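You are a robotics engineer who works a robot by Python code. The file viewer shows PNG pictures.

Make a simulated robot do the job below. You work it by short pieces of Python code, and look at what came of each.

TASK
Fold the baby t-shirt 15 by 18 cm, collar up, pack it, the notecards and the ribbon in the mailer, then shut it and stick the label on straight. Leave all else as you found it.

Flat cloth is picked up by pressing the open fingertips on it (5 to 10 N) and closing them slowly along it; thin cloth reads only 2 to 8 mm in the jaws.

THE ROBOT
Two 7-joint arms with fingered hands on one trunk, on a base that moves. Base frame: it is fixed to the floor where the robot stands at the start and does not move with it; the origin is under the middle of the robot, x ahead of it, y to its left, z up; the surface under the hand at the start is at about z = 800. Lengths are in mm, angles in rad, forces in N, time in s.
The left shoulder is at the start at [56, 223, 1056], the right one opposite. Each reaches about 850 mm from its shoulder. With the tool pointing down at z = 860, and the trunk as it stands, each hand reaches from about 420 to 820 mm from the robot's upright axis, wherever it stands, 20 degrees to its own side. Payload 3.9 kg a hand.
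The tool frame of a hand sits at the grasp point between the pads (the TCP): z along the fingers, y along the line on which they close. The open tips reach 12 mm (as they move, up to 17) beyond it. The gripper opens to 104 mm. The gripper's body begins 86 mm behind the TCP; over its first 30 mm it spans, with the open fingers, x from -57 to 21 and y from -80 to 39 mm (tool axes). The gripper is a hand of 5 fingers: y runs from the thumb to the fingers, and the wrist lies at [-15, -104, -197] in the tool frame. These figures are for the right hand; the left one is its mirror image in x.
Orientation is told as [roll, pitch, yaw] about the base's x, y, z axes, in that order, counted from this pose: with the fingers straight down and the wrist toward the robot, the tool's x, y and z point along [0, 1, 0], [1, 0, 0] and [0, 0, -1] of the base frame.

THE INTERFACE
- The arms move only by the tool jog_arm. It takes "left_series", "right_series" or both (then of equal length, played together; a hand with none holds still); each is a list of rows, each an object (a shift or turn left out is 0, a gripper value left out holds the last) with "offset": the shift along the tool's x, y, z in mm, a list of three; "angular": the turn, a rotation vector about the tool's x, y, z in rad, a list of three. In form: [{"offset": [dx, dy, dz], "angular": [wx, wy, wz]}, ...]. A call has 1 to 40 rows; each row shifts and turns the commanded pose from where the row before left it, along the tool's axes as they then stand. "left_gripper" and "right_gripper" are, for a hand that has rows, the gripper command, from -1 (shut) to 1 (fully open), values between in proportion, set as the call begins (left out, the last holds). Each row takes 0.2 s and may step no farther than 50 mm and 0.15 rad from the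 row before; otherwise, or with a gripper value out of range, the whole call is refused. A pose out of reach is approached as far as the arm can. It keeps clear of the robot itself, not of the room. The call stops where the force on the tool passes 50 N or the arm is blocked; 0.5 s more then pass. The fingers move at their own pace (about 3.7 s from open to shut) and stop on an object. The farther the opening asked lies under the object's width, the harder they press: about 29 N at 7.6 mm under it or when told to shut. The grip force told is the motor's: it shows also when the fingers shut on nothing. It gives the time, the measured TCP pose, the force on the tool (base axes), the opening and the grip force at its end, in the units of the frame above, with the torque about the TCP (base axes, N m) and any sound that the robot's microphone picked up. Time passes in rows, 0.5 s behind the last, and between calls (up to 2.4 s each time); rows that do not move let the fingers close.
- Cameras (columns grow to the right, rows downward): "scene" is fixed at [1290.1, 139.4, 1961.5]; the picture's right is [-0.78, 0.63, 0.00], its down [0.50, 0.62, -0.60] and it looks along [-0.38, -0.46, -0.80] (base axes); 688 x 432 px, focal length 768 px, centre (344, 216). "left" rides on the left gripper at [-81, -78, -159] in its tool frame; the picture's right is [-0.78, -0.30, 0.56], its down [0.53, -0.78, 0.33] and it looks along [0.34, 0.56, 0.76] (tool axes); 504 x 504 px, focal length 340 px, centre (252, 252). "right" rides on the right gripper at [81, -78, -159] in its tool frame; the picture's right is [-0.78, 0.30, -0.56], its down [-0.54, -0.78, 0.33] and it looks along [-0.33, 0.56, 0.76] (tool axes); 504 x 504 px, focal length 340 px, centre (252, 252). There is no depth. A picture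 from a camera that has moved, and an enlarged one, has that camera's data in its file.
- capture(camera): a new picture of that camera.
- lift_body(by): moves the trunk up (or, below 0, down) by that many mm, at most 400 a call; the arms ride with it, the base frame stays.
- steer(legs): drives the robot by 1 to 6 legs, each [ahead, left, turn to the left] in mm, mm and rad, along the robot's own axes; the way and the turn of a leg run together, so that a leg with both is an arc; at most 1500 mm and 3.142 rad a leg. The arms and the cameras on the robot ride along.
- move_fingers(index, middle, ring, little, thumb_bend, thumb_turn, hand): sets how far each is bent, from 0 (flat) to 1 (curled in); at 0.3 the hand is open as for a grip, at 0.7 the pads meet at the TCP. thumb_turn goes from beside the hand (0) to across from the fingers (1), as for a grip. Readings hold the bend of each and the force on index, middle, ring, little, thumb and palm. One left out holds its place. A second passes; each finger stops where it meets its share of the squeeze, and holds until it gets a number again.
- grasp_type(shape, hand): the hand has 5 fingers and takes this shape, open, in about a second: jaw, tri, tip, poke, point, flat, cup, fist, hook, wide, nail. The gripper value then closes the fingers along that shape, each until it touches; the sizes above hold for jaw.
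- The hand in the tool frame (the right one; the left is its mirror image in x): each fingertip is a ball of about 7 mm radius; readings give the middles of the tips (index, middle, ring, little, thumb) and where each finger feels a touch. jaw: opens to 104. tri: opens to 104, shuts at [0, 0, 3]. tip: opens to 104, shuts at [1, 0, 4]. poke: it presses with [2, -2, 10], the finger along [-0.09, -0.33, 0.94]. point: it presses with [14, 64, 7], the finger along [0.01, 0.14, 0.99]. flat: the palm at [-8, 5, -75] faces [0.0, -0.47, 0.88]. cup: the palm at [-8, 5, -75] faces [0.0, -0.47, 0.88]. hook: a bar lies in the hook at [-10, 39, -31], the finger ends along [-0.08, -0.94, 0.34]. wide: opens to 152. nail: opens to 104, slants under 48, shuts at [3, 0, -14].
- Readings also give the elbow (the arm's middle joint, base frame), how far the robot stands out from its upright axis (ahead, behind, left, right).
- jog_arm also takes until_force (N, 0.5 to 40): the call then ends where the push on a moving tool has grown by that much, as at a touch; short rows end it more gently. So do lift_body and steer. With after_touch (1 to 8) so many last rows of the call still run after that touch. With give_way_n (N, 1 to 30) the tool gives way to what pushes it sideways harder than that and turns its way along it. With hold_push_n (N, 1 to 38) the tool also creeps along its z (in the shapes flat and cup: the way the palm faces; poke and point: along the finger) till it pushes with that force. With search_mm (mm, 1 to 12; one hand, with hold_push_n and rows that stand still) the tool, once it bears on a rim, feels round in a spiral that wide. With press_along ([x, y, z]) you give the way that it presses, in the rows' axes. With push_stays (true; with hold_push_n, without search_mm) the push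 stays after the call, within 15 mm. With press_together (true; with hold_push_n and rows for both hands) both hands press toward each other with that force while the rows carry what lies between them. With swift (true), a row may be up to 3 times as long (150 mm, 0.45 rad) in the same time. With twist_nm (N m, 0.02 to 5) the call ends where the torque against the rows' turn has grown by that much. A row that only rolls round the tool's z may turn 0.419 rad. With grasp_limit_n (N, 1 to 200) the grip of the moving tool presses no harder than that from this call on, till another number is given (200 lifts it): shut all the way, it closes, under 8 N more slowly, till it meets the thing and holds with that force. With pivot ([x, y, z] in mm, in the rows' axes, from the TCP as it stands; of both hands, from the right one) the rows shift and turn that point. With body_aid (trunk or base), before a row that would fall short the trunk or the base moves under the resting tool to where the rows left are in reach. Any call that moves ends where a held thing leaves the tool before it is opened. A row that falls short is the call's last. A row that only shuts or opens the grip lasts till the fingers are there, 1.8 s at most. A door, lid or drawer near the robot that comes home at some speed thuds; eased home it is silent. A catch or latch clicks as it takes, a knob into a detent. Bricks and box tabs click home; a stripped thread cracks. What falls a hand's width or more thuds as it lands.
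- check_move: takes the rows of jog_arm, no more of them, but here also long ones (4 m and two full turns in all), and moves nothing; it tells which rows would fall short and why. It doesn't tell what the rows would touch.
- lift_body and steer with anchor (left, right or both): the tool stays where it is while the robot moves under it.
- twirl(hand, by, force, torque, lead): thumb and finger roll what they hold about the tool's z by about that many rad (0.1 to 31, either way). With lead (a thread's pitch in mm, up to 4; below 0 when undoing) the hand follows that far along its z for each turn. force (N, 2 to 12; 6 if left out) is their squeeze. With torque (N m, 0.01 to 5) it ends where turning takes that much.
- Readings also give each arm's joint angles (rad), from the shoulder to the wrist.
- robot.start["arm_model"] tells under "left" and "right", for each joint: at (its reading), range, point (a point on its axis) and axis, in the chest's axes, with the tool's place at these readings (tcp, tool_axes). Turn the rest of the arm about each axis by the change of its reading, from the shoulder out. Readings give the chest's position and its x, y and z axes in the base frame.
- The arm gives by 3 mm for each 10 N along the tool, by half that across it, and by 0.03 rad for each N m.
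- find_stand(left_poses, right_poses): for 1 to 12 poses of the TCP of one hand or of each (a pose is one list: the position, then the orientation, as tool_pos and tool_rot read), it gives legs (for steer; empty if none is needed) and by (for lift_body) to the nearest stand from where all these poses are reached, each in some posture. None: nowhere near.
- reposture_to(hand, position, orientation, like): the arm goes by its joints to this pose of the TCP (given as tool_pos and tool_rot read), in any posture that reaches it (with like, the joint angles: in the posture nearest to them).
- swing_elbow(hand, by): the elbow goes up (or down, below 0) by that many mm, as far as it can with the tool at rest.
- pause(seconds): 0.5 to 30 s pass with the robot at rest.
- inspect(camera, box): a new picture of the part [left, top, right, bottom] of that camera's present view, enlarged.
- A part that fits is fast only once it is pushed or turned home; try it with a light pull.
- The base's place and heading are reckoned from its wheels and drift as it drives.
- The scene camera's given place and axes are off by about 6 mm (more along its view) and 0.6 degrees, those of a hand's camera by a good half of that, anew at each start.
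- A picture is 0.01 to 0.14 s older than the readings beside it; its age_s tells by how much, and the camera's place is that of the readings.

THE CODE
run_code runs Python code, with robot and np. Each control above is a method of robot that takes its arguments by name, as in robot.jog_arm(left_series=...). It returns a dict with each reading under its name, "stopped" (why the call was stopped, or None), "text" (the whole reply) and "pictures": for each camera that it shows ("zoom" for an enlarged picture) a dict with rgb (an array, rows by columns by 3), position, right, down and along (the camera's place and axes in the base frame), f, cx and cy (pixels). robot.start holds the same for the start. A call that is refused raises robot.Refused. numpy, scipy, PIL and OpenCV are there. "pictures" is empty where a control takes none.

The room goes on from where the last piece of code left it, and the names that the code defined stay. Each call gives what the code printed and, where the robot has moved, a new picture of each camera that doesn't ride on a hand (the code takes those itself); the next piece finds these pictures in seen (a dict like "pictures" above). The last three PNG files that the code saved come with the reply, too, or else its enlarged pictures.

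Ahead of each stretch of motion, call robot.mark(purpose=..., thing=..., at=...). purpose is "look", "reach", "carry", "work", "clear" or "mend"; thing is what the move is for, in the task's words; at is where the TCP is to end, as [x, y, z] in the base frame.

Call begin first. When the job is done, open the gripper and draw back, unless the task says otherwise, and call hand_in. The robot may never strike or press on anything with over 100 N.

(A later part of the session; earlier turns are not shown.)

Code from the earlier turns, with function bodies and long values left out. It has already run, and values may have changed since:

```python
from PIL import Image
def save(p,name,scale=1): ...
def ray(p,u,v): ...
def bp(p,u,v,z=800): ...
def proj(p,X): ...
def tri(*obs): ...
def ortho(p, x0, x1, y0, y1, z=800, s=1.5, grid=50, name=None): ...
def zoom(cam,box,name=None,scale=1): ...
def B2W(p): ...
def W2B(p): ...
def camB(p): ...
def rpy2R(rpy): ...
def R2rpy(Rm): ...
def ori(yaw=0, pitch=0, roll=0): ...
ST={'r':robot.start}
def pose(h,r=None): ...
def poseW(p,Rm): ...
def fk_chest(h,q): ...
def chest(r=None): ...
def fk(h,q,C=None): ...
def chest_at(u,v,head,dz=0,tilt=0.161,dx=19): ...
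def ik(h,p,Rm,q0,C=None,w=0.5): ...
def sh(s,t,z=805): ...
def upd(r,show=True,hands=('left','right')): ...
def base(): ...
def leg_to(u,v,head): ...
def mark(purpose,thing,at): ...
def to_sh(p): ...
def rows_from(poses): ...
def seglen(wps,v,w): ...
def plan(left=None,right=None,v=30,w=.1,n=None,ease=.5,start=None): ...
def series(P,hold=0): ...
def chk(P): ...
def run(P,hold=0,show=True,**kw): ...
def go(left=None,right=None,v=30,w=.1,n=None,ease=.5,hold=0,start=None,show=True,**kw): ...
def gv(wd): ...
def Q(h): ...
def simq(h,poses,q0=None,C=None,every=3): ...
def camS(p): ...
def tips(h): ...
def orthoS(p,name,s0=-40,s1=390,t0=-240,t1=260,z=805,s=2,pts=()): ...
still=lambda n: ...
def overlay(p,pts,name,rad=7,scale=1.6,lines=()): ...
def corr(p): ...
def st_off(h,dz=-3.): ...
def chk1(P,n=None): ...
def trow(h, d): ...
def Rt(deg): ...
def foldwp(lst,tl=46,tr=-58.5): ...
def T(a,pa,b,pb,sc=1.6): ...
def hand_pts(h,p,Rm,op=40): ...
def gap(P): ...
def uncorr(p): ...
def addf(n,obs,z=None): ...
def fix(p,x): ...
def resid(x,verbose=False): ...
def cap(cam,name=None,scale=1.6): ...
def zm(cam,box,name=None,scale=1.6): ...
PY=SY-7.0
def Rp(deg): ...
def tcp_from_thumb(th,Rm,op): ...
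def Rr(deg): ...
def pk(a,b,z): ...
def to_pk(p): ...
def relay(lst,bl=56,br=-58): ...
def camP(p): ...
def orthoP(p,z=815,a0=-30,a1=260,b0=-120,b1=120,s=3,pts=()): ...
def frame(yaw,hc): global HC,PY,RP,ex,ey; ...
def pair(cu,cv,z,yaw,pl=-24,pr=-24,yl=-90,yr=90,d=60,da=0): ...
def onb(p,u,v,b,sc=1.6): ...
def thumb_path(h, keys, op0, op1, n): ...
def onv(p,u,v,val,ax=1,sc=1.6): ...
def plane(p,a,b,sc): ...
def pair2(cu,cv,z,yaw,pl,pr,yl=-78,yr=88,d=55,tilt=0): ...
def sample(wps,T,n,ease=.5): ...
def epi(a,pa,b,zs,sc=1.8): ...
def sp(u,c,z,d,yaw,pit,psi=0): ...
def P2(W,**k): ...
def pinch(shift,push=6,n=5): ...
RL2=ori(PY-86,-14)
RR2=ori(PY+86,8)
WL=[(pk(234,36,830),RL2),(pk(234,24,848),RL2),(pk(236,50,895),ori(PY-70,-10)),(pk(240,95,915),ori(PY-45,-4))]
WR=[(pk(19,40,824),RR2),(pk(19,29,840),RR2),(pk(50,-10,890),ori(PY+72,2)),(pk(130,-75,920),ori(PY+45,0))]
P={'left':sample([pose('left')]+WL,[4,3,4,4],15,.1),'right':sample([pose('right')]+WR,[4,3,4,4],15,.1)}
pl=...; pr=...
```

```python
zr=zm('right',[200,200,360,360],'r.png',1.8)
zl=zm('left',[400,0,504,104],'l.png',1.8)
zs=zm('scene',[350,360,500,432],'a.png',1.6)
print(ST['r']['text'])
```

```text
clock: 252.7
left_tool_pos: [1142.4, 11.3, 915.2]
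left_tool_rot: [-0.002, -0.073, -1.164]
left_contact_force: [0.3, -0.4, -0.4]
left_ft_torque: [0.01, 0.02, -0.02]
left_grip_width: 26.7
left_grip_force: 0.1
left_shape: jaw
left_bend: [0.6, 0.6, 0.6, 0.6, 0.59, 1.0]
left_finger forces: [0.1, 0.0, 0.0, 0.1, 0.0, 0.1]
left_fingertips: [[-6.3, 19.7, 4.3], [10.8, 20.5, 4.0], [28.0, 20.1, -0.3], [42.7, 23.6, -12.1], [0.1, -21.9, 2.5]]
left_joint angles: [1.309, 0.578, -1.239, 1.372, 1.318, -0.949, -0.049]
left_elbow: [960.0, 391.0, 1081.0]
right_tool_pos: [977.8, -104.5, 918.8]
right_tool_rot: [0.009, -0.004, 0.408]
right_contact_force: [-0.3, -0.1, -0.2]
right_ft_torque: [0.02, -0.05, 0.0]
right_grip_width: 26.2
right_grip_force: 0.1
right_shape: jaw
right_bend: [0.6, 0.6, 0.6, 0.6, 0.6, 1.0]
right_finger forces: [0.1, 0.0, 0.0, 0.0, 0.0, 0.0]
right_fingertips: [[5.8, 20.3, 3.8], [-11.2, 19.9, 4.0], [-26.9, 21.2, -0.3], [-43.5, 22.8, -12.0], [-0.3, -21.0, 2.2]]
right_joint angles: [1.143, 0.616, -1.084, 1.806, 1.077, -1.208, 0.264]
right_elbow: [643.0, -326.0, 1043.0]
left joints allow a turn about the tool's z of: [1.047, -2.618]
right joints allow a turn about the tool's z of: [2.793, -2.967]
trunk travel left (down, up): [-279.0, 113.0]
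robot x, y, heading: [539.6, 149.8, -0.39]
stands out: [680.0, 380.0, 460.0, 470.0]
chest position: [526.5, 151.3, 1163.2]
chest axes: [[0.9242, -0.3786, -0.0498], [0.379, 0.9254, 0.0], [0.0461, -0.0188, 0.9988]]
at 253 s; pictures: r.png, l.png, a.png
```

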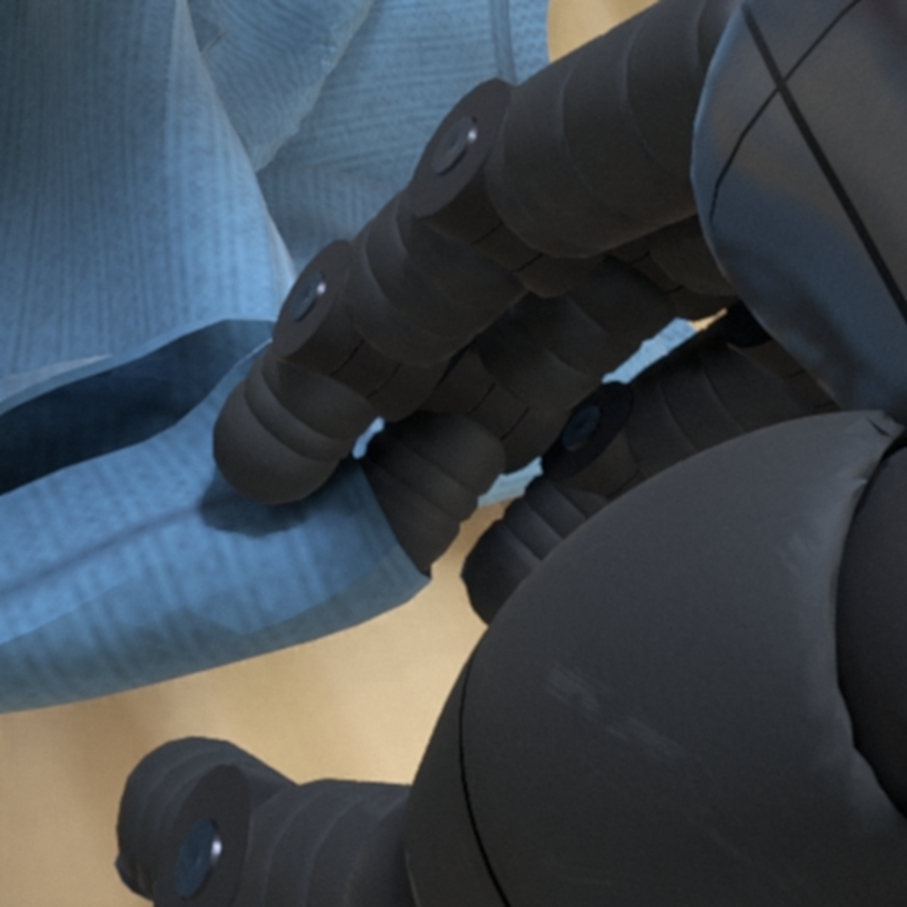

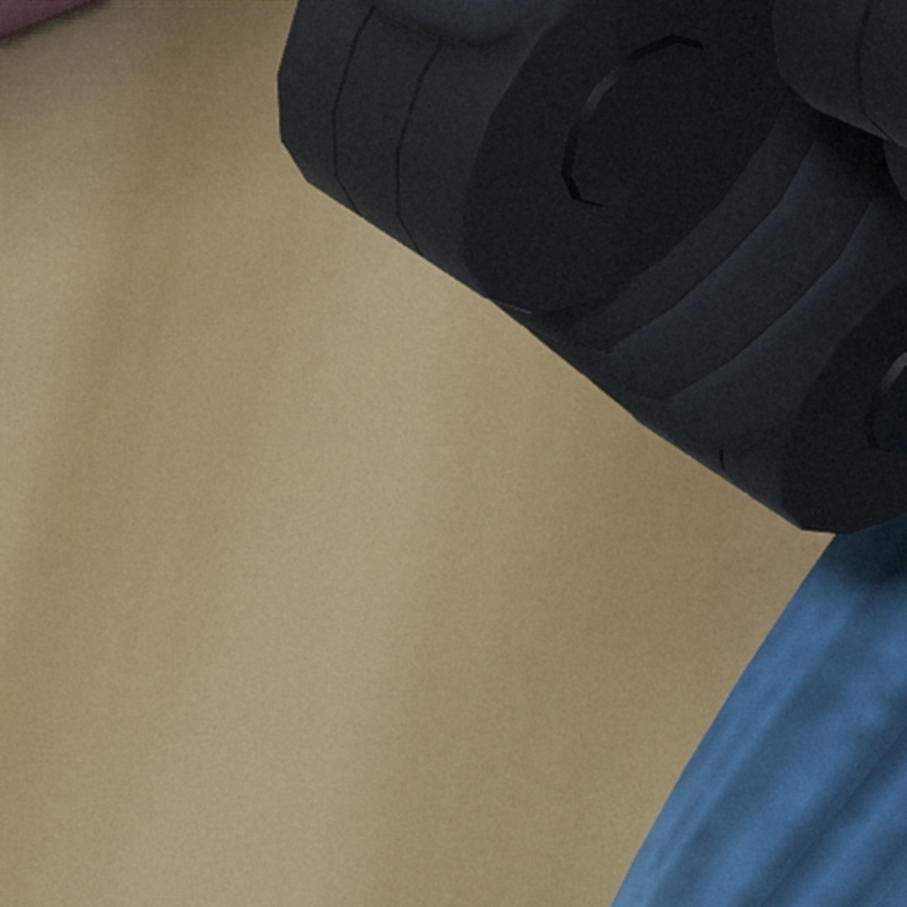

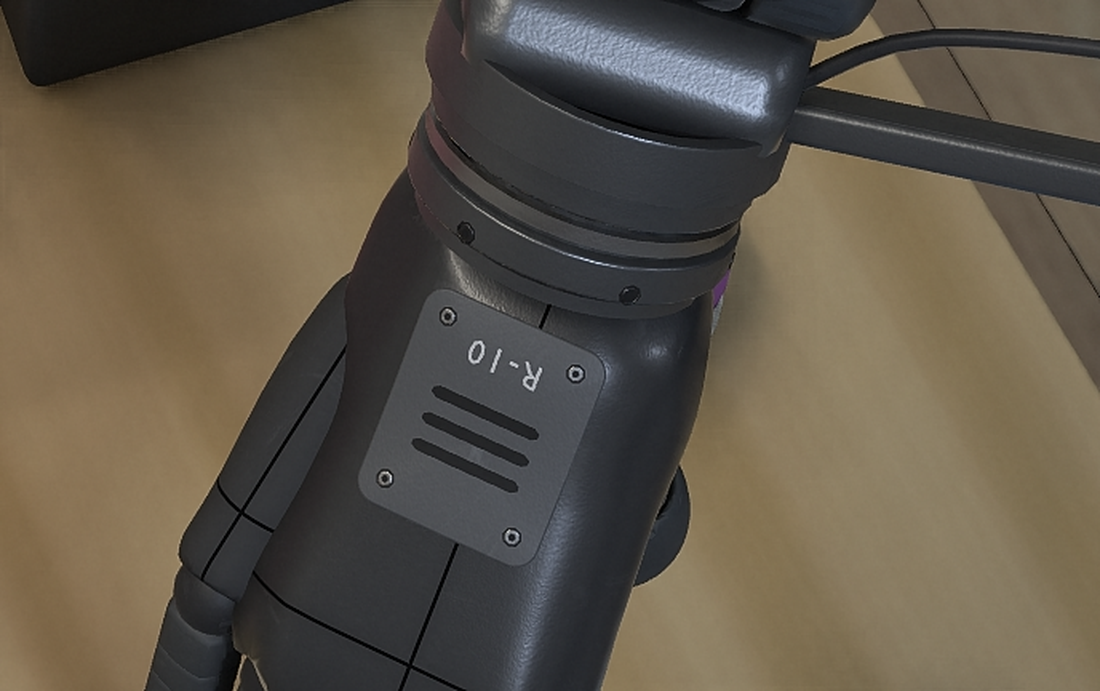

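```python
WR=[(pk(65,-25,915),ori(PY+62,0)),(pk(12,28,882),ori(PY+78,2)),(pk(0,60,846),ori(PY+86,4))]
P=plan(None,WR,v=16,w=.08)
print(gap(P))
if chk1(P) and gap(P).min()>20:
    mark('mend','baby t-shirt',WR[-1][0])
    run(P)
    pl=cap('left','l.png');pr=cap('right','r.png')
    Image.fromarray(np.hstack([orthoP(pl,810,-50,360,-110,130,2.2),orthoP(pr,810,-50,360,-110,130,2.2,tips('right'))])).save('a.png')
```

```text
[123. 116. 108.  99.  91.  84.  79.  77.  73.  74.  77.  78.  80.  84.  87.]
check: every row is in reach
t 256.1 stopped None
right p [857.8 300.4 844.5] rpy [-0.2  4.2 79.2] F [ 0.3 -0.7 -0.2] w 26.2 g 0.1 ff [0.1, 0.1, 0.0, 0.0, 0.1, 0.0] elb [ 738.  -67. 1003.]
  | right joints allow a turn about the tool's z of: [1.571, -2.967]
at 256 s; pictures: scene, l.png, r.png, a.png
```

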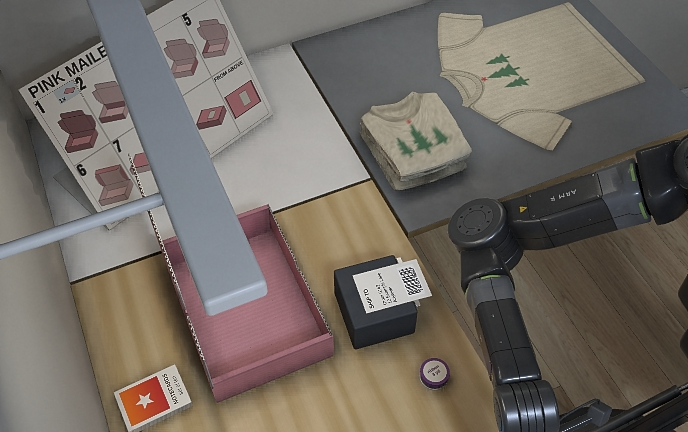

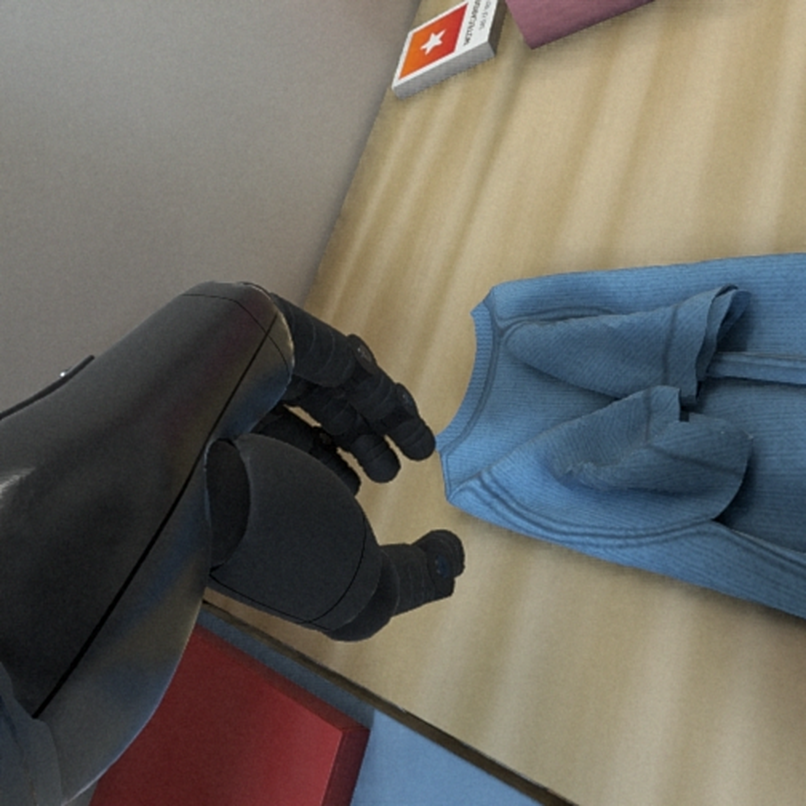

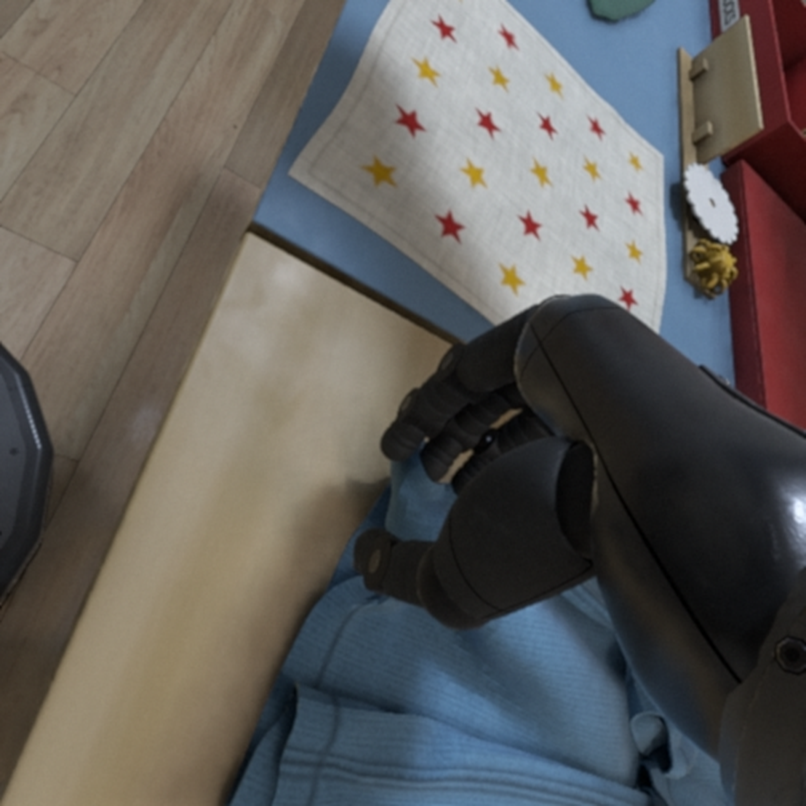

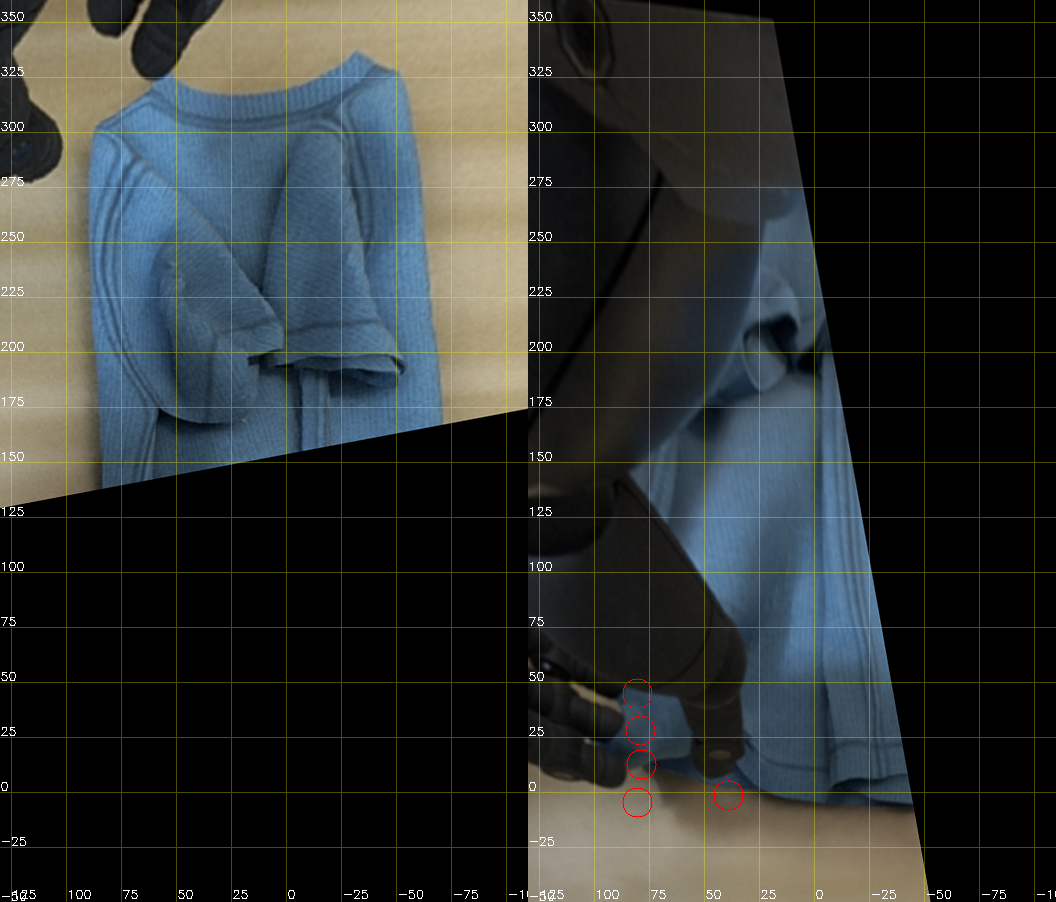

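```python
go(None,[(pk(2,44,836),ori(PY+86,5)),(pk(4,24,822),ori(PY+86,5))],v=8)
pr=cap('right','r.png');zr=zm('right',[120,220,340,440],'l.png',1.8)
Image.fromarray(orthoP(pr,808,-50,200,-110,130,3,tips('right'))).save('a.png')
```

```text
t 257.8 stopped None
right p [857.9 264.7 822.6] rpy [ 0.   5.  79.3] F [ 0.2 -0.1  0.5] w 26.2 g 0.2 ff [0.1, 0.0, 0.0, 0.0, 0.0, 0.1] elb [ 721.  -95. 1001.]
  | right joints allow a turn about the tool's z of: [1.571, -2.967]
at 258 s; pictures: scene, r.png, l.png, a.png
```

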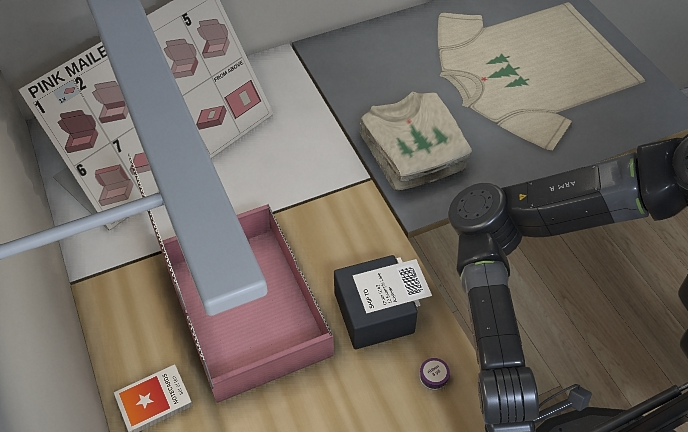

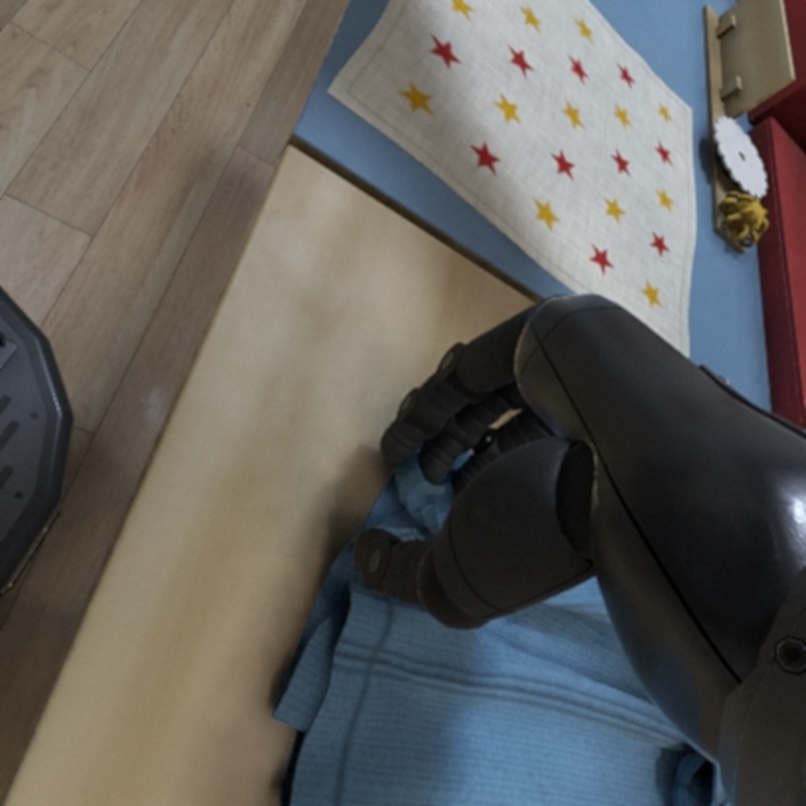

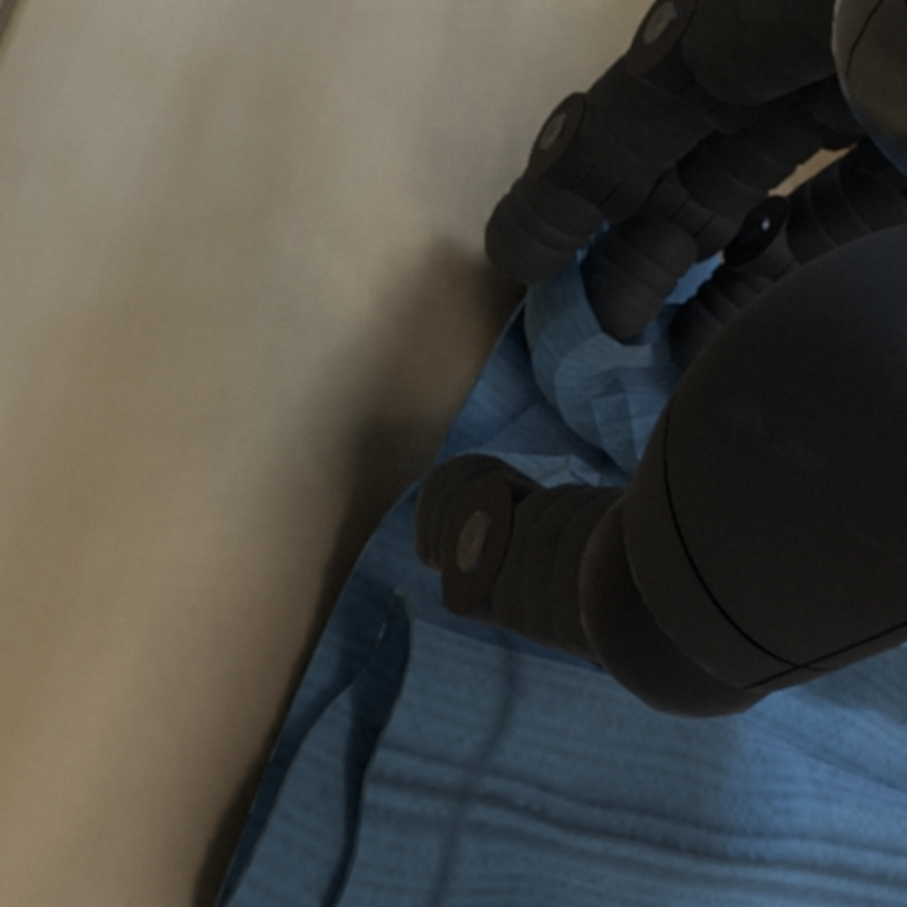

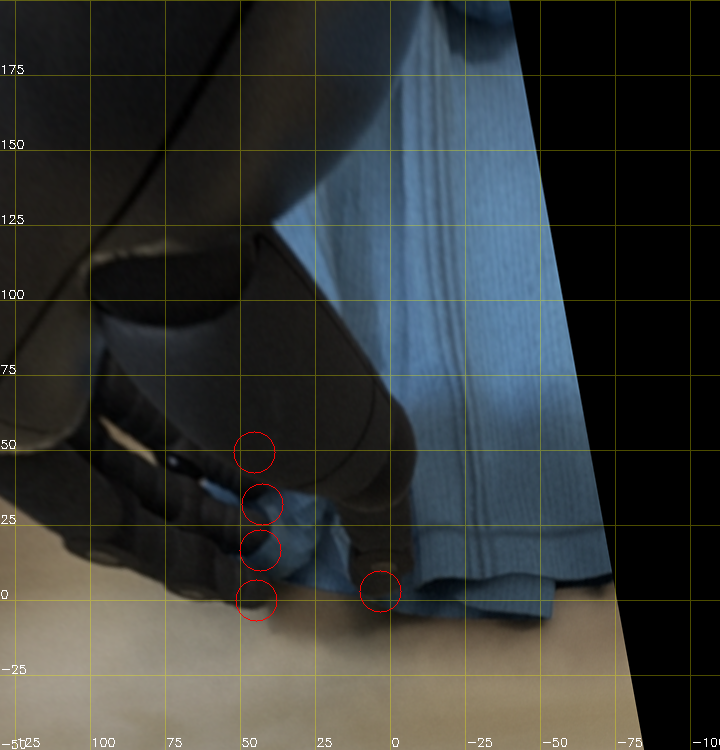

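```python
mark('mend','baby t-shirt',pk(4,24,815))
go(None,[(pk(4,24,815),ori(PY+86,5))],v=5,show=False)
upd(robot.move_fingers(index=.36,middle=.48,hand='right'),hands=('right',))
print(ST['r']['right_fingertips'])
pr=cap('right','r.png');zr=zm('right',[120,190,340,410],'l.png',1.8)
```

```text
t 259.7 stopped None
right p [857.6 263.8 816.6] rpy [-0.1  4.8 79.2] F [ 0.  -1.2  3.9] w 59.0 g 0.0 ff [0.0, 0.0, 0.1, 0.1, 0.0, 0.0] elb [719. -95. 998.]
[[6.3, 51.5, 4.3], [-11.2, 31.7, 2.8], [-26.4, 20.6, 0.3], [-43.5, 22.8, -12.0], [-0.3, -21.0, 2.2]]
at 260 s; pictures: scene, r.png, l.png
```

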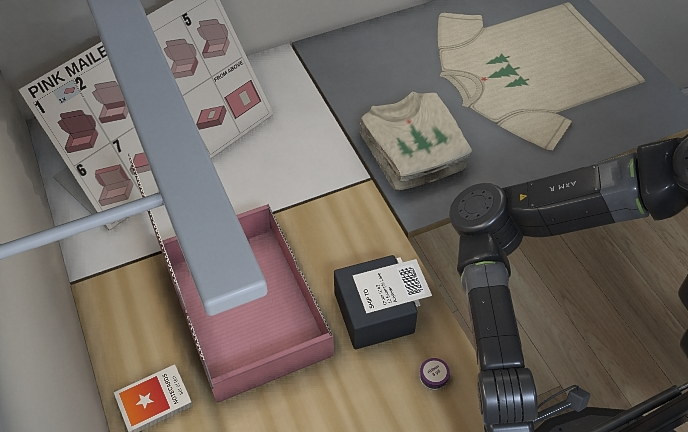

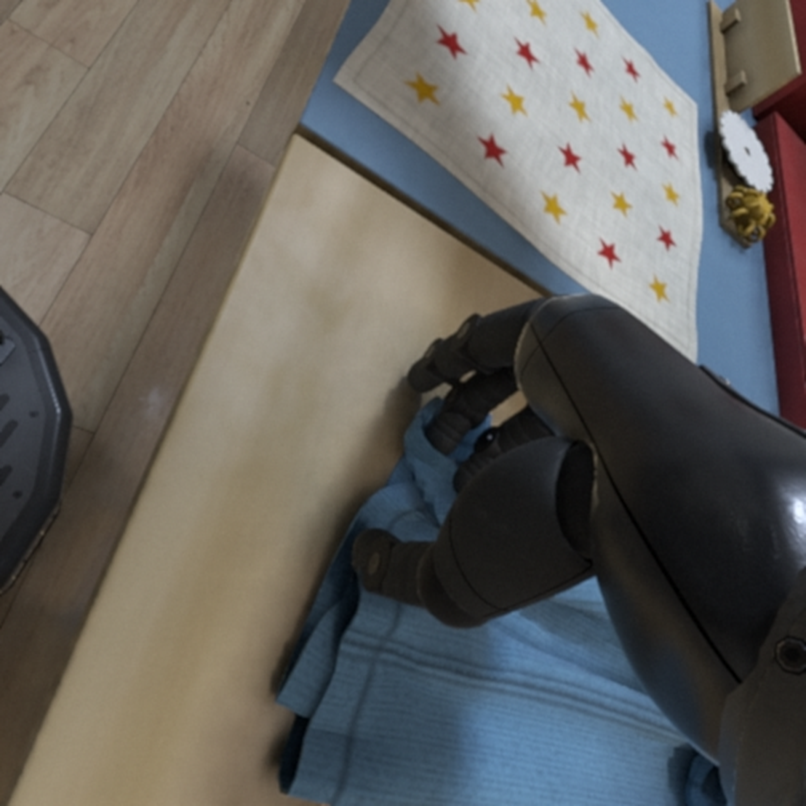

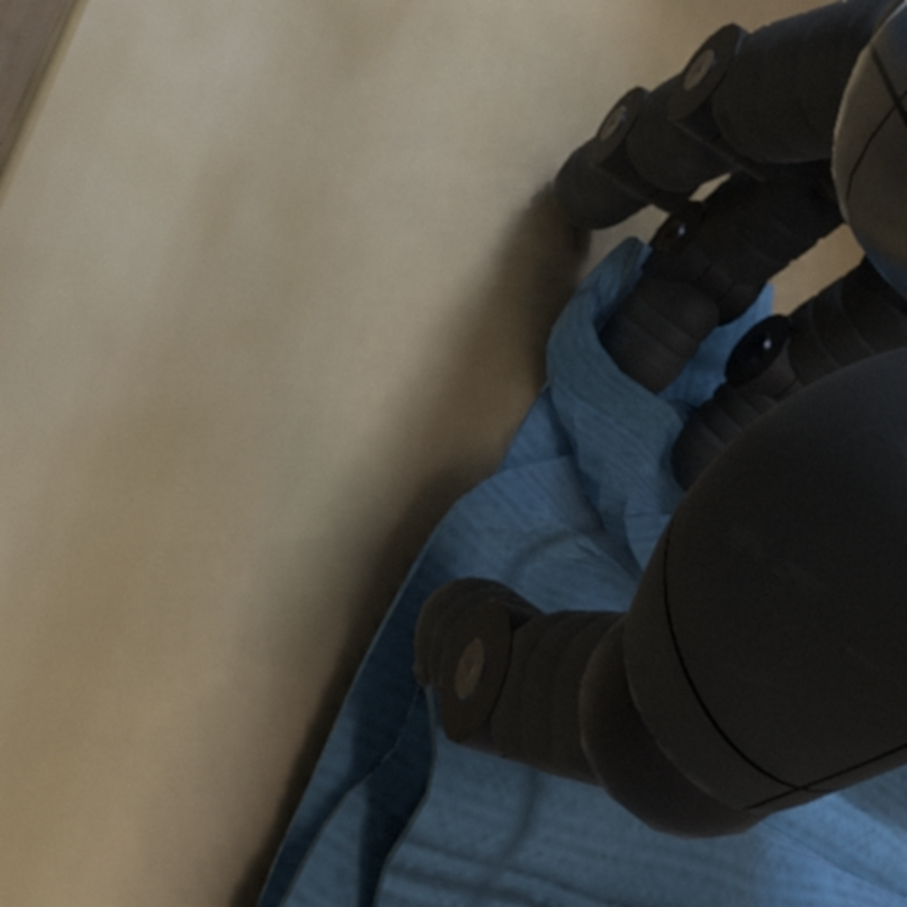

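```python
zr=zm('right',[235,230,320,315],'r.png',1.8)
print(ST['r']['text'])
```

```text
clock: 259.7
left_tool_pos: [1142.5, 11.7, 914.9]
left_tool_rot: [-0.003, -0.073, -1.164]
left_contact_force: [0.3, -0.4, -0.4]
left_mean force: [0.31, -0.5, -0.4]
left_ft_torque: [0.0, 0.02, -0.02]
left_grip_width: 26.7
left_grip_force: 0.0
left_shape: jaw
left_bend: [0.6, 0.6, 0.6, 0.6, 0.59, 1.0]
left_finger forces: [0.1, 0.1, 0.0, 0.1, 0.1, 0.0]
left_fingertips: [[-6.3, 19.7, 4.3], [10.8, 20.5, 4.0], [28.0, 20.1, -0.3], [42.7, 23.6, -12.1], [0.1, -21.9, 2.5]]
left_joint angles: [1.307, 0.578, -1.239, 1.368, 1.319, -0.949, -0.051]
left_elbow: [960.0, 391.0, 1082.0]
right_tool_pos: [896.7, 32.7, 816.6]
right_tool_rot: [-0.002, 0.084, 1.121]
right_contact_force: [-0.3, -1.2, 3.9]
right_mean force: [-0.13, -1.0, 3.67]
right_ft_torque: [0.09, -0.11, -0.01]
right_grip_width: 59.0
right_grip_force: 0.0
right_shape: fingers
right_bend: [0.35, 0.51, 0.6, 0.6, 0.59, 1.0]
right_finger forces: [0.0, 0.0, 0.1, 0.1, 0.0, 0.0]
right_fingertips: [[6.3, 51.5, 4.3], [-11.2, 31.7, 2.8], [-26.4, 20.6, 0.3], [-43.5, 22.8, -12.0], [-0.3, -21.0, 2.2]]
right_joint angles: [1.035, 0.433, -1.314, 1.824, 1.183, -1.136, -0.239]
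right_elbow: [670.0, -278.0, 998.0]
trunk travel left (down, up): [-279.0, 113.0]
robot x, y, heading: [539.6, 149.7, -0.39]
stands out: [680.0, 380.0, 460.0, 410.0]
chest position: [526.0, 151.8, 1163.8]
chest axes: [[0.9242, -0.3786, -0.049], [0.3791, 0.9254, -0.0003], [0.0454, -0.0183, 0.9988]]
at 260 s; pictures: r.png
```

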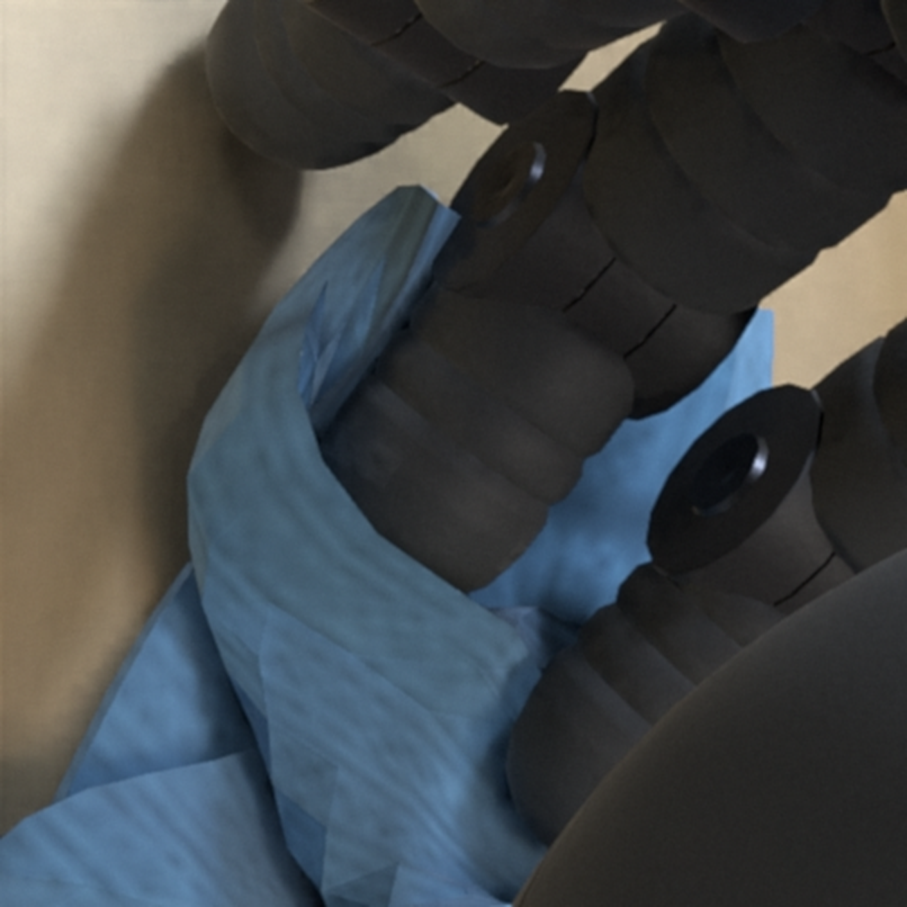

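```python
go(None,[(pk(4,30,828),ori(PY+86,4)),(pk(4,36,850),ori(PY+86,2))],v=7)
pr=cap('right','r.png');zr=zm('right',[120,190,340,410],'l.png',1.8)
Image.fromarray(orthoP(pr,808,-50,200,-110,130,3,tips('right'))).save('a.png')
```

```text
t 260.6 stopped stopped in row 3 (right hand): the held thing left the tool; the commanded pose is now the measured one
right p [859.  271.6 829.2] rpy [ 0.4  4.1 79.3] F [ 0.5 -0.3 -0.4] w 57.8 g 0.0 ff [0.0, 0.0, 0.0, 0.1, 0.0, 0.0] elb [ 724.  -91. 1002.]
  | right joints allow a turn about the tool's z of: [1.571, -2.967]
  | stopped in row 3 (right hand): the held thing left the tool; the commanded pose is now the measured one
at 261 s; pictures: scene, r.png, l.png, a.png
```

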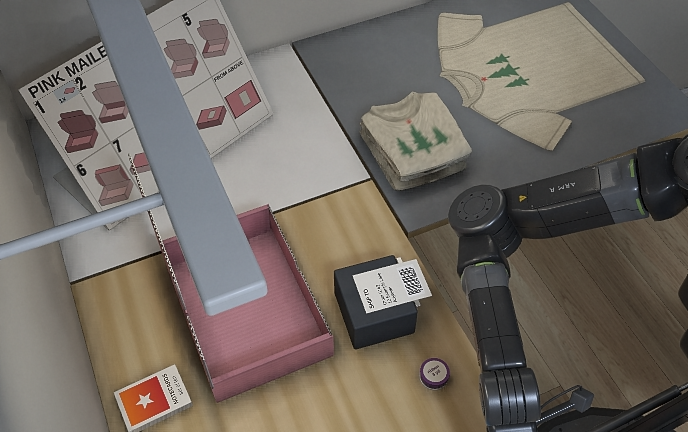

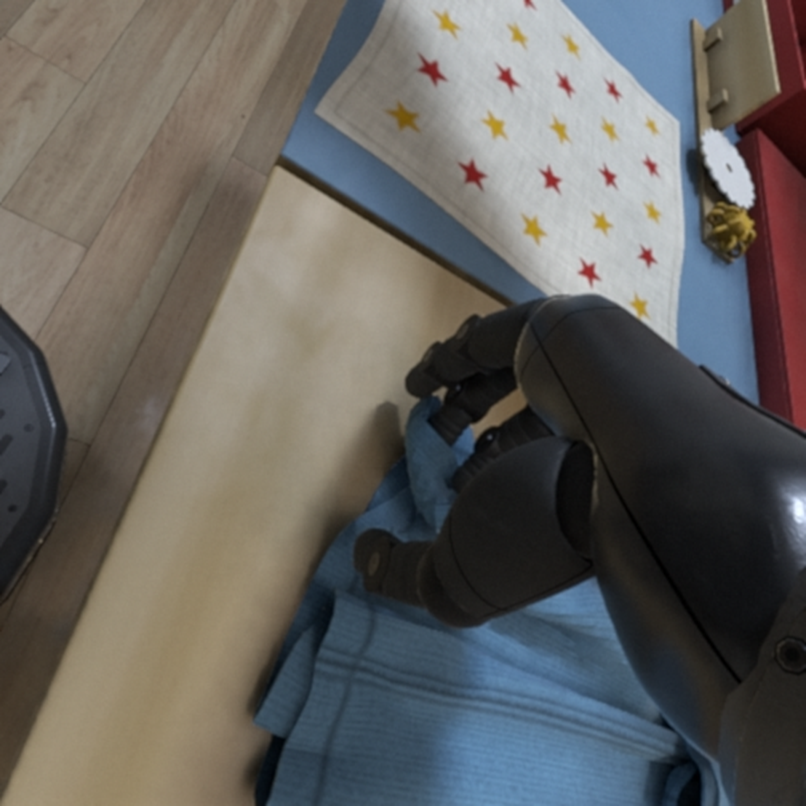

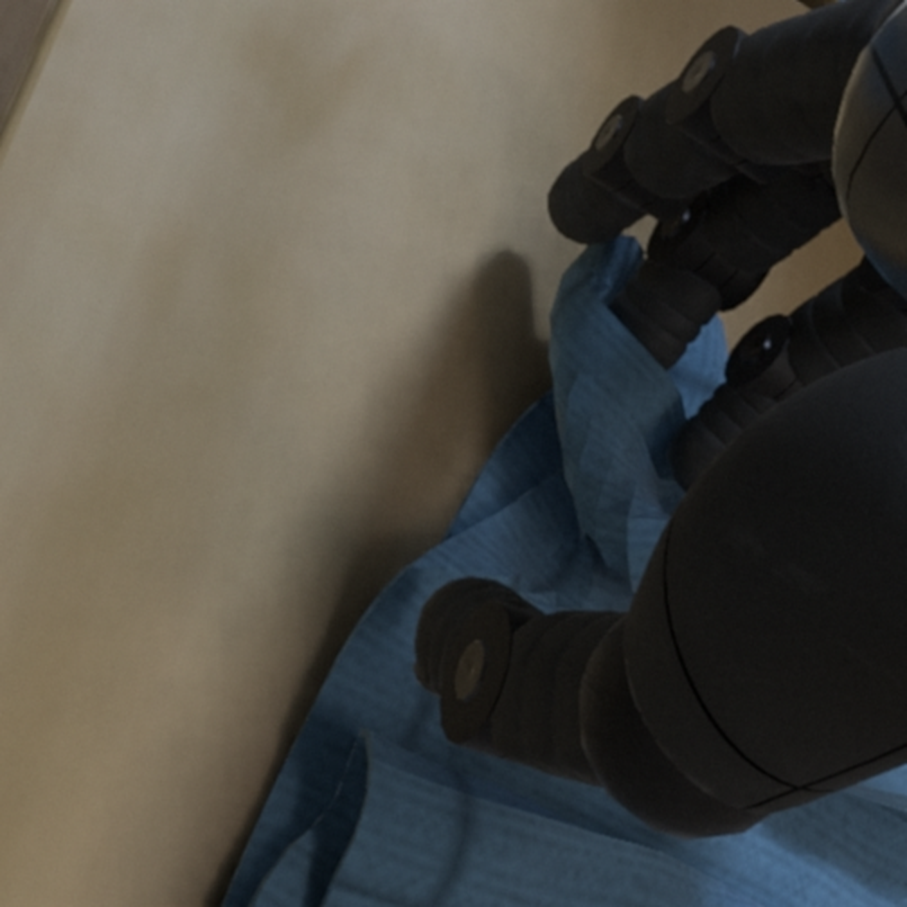

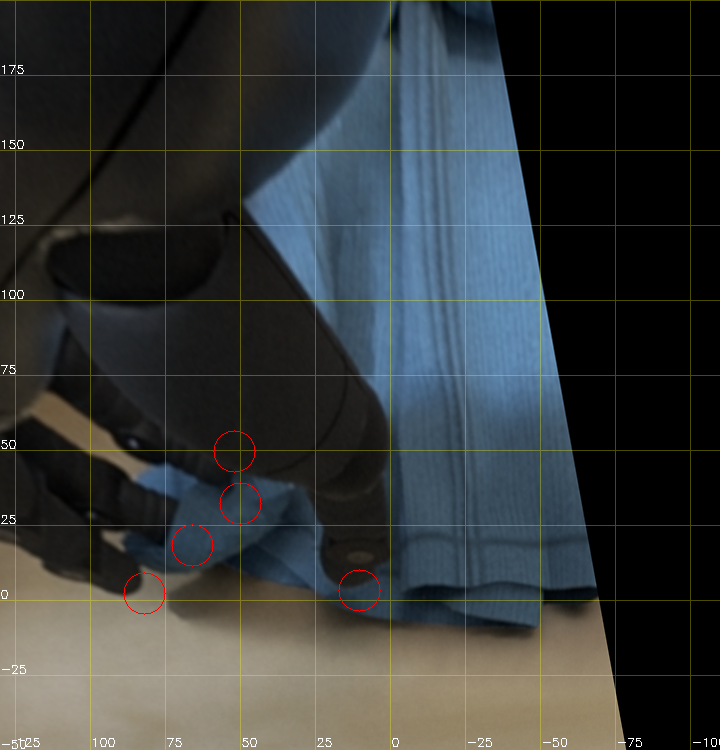

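```python
Rn=Rp(23)@ori(PY+86,-3)
ft=np.array(ST['r']['right_fingertips'])
print((ft@Rn.T).round(1))
tgt=pk(27,54,801+7+4)-Rn@ft[2]
P=plan(None,[(tgt+[0,0,6],Rn)],v=8,w=.07)
if chk1(P):
    mark('mend','baby t-shirt',tgt)
    run(P,show=False)
    upd(robot.jog_arm(right_series=still(6),hold_push_n=8,press_along=[float(x) for x in Rn.T@[0,0,-1]]),hands=('right',))
    print(np.array([to_pk(t) for t in tips('right')]).round(0))
    pr=cap('right','r.png');zr=zm('right',[160,190,340,370],'l.png',1.8)
```

```text
[[  3.7  51.   -0.1]
 [ 15.8  33.4  -7.7]
 [ 27.9  15.5 -10.1]
 [ 48.4  13.5  -5.4]
 [ -4.8 -20.4  -2.6]]
check: every row is in reach
t 263.9 stopped None
right p [857.2 277.9 820.6] rpy [22.8 -1.8 78.7] F [-2.3  0.9  8. ] w 57.8 g 0.1 ff [0.1, 0.0, 0.1, 0.0, 0.1, 0.0] elb [719. -73. 982.]
  | right joints allow a turn about the tool's z of: [3.665, -1.745]
[[ -1.  88. 821.]
 [ 14.  72. 813.]
 [ 28.  55. 813.]
 [ 48.  56. 816.]
 [ -0.  17. 818.]]
at 264 s; pictures: scene, r.png, l.png
```

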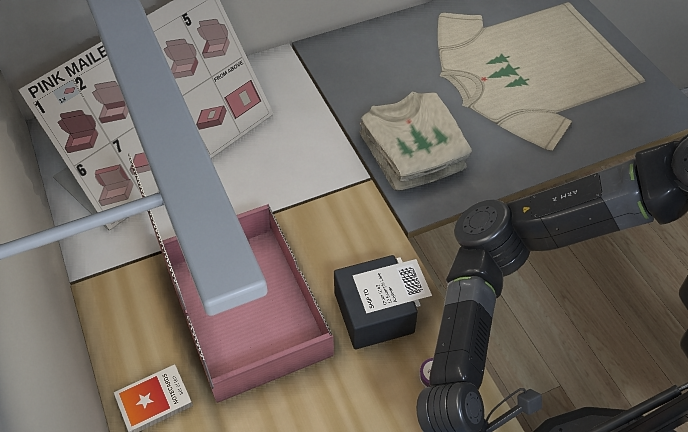

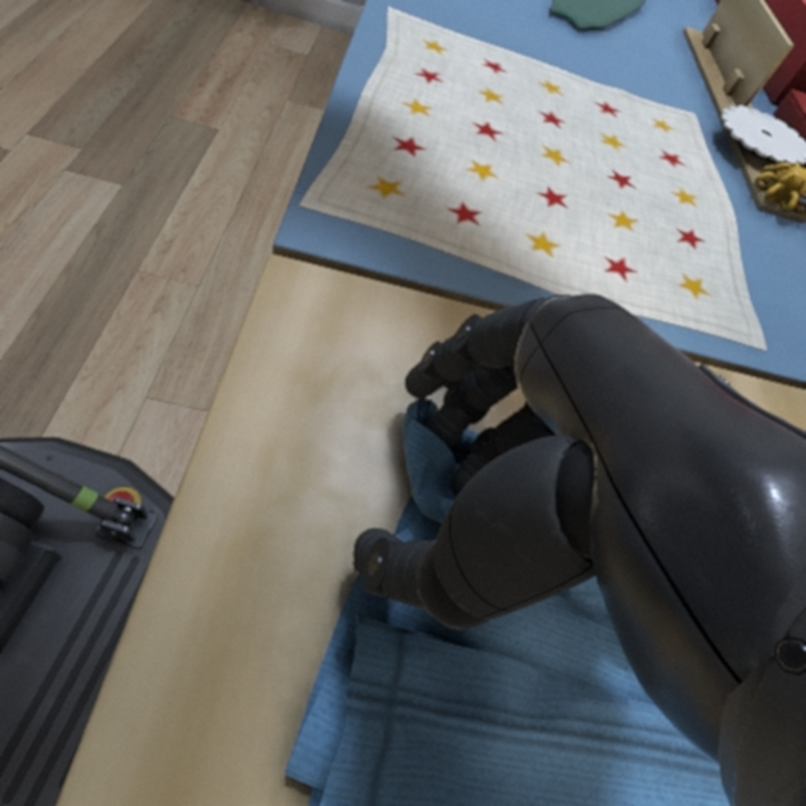

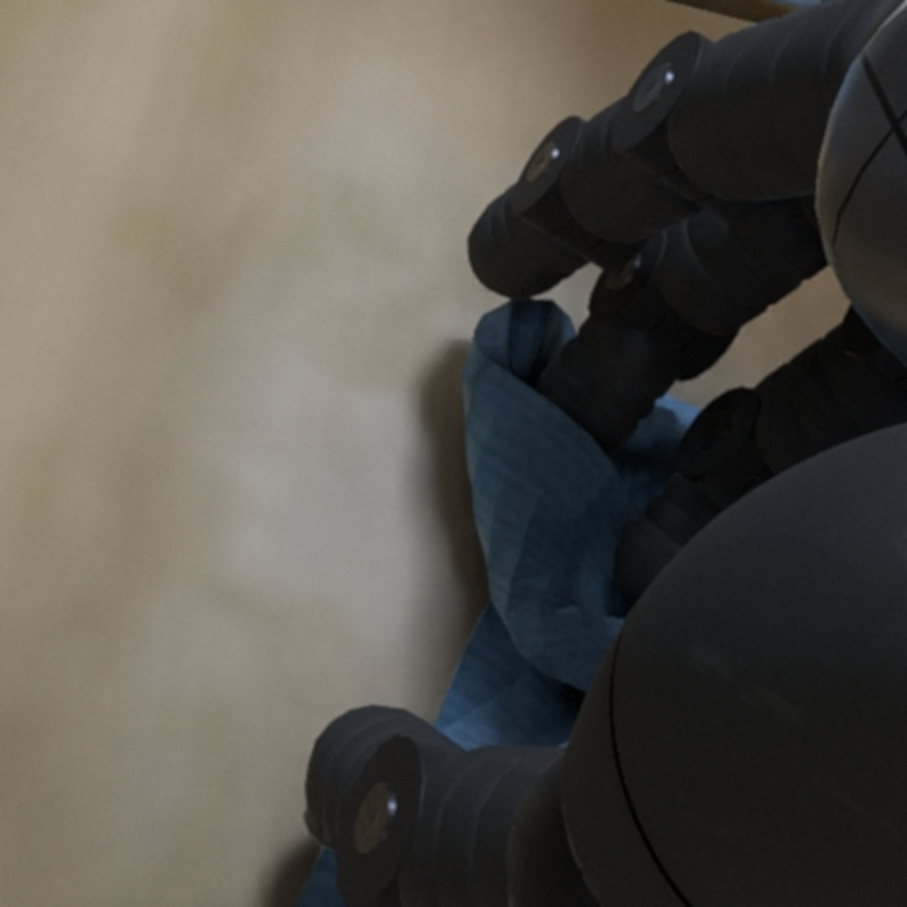

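```python
upd(robot.move_fingers(index=.15,middle=.15,hand='right'),hands=('right',))
print(np.array([to_pk(t) for t in tips('right')]).round(0))
pr=cap('right','r.png');zr=zm('right',[160,160,360,360],'l.png',1.8)
```

```text
t 265.2 stopped None
right p [857.2 277.9 820.6] rpy [22.8 -1.9 78.7] F [-2.3  1.2  8. ] w 87.4 g 0.0 ff [0.0, 0.0, 0.0, 0.0, 0.0, 0.0] elb [719. -73. 982.]
[[  3. 116. 835.]
 [ 19. 118. 821.]
 [ 28.  55. 813.]
 [ 48.  56. 816.]
 [ -0.  17. 818.]]
at 265 s; pictures: scene, r.png, l.png
```

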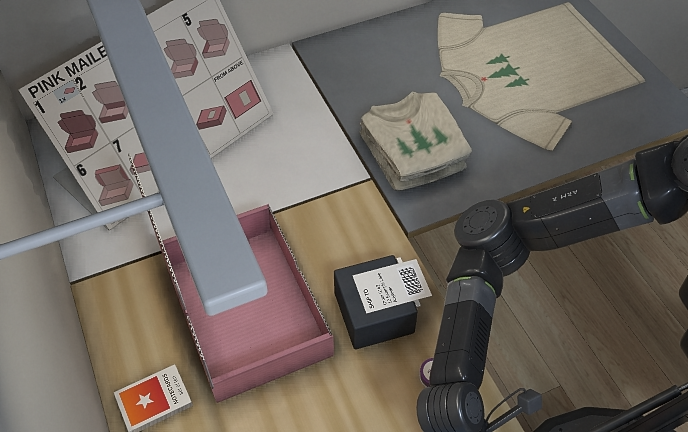

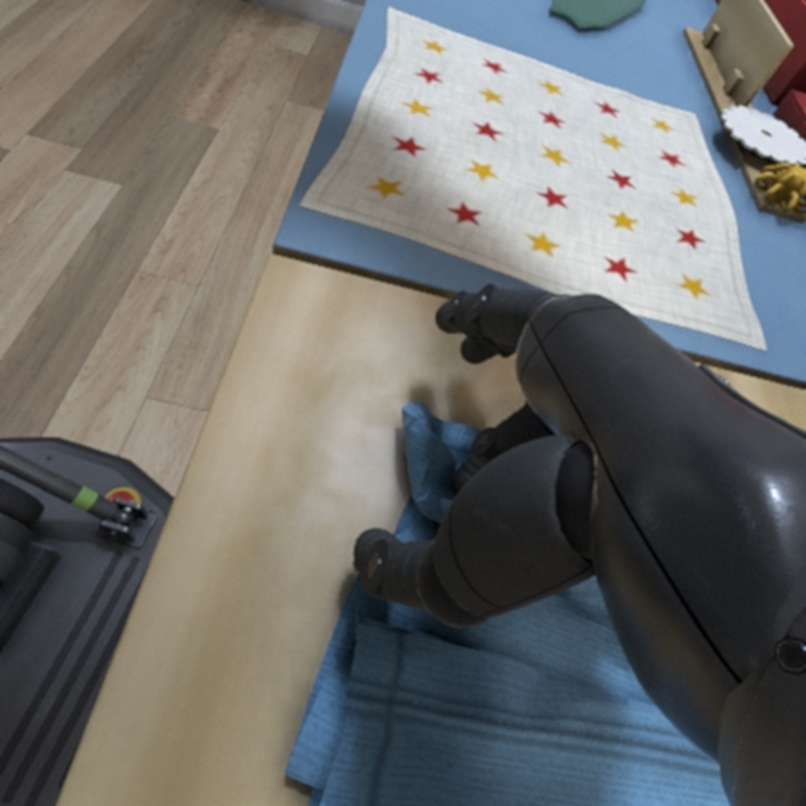

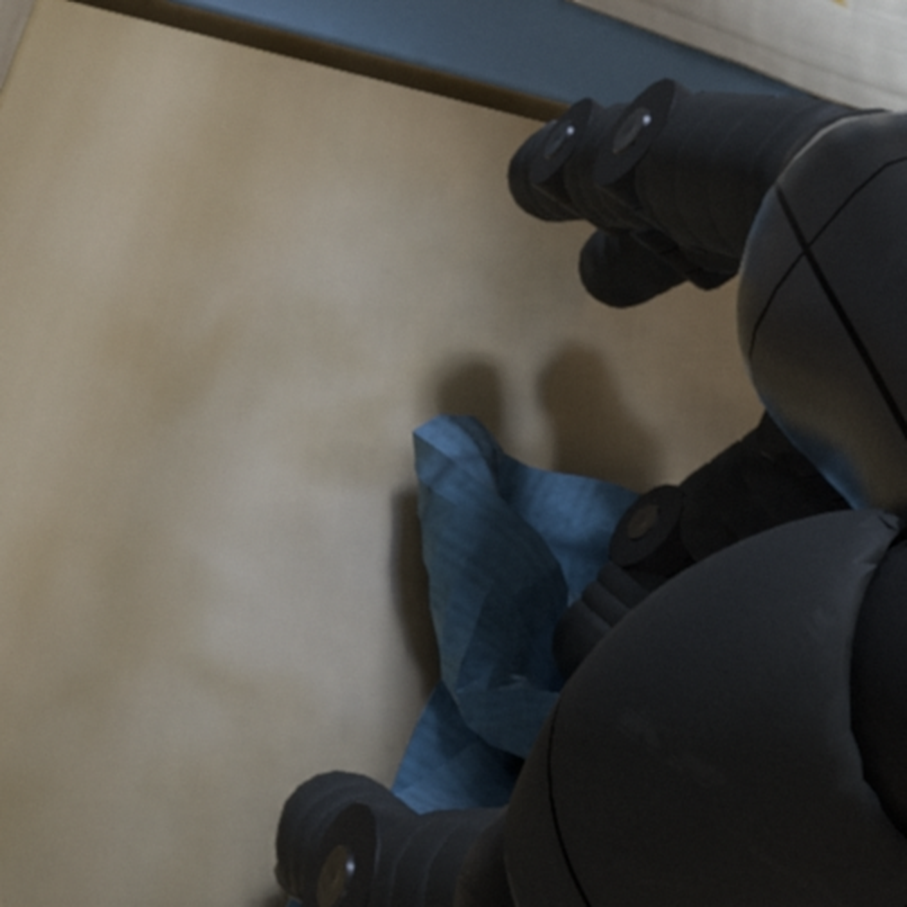

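```python
go(None,[(pk(2,40,840),Rp(18)@ori(PY+86,-2)),(pk(0,30,880),ori(PY+75,0))],v=14)
pr=cap('right','r.png');pl=cap('left','l.png')
Image.fromarray(orthoP(pr,808,-50,250,-110,130,3,tips('right'))).save('a.png')
```

```text
t 266.2 stopped stopped in row 3 (right hand): the held thing left the tool; the commanded pose is now the measured one
right p [856.8 278.3 843.4] rpy [14.8  0.2 76.6] F [-0.1  0.1 -0.8] w 86.9 g 0.0 ff [0.0, 0.0, 0.0, 0.1, 0.0, 0.1] elb [723. -86. 996.]
  | right joints allow a turn about the tool's z of: [3.142, -2.618]
  | stopped in row 3 (right hand): the held thing left the tool; the commanded pose is now the measured one
at 266 s; pictures: scene, r.png, l.png, a.png
```

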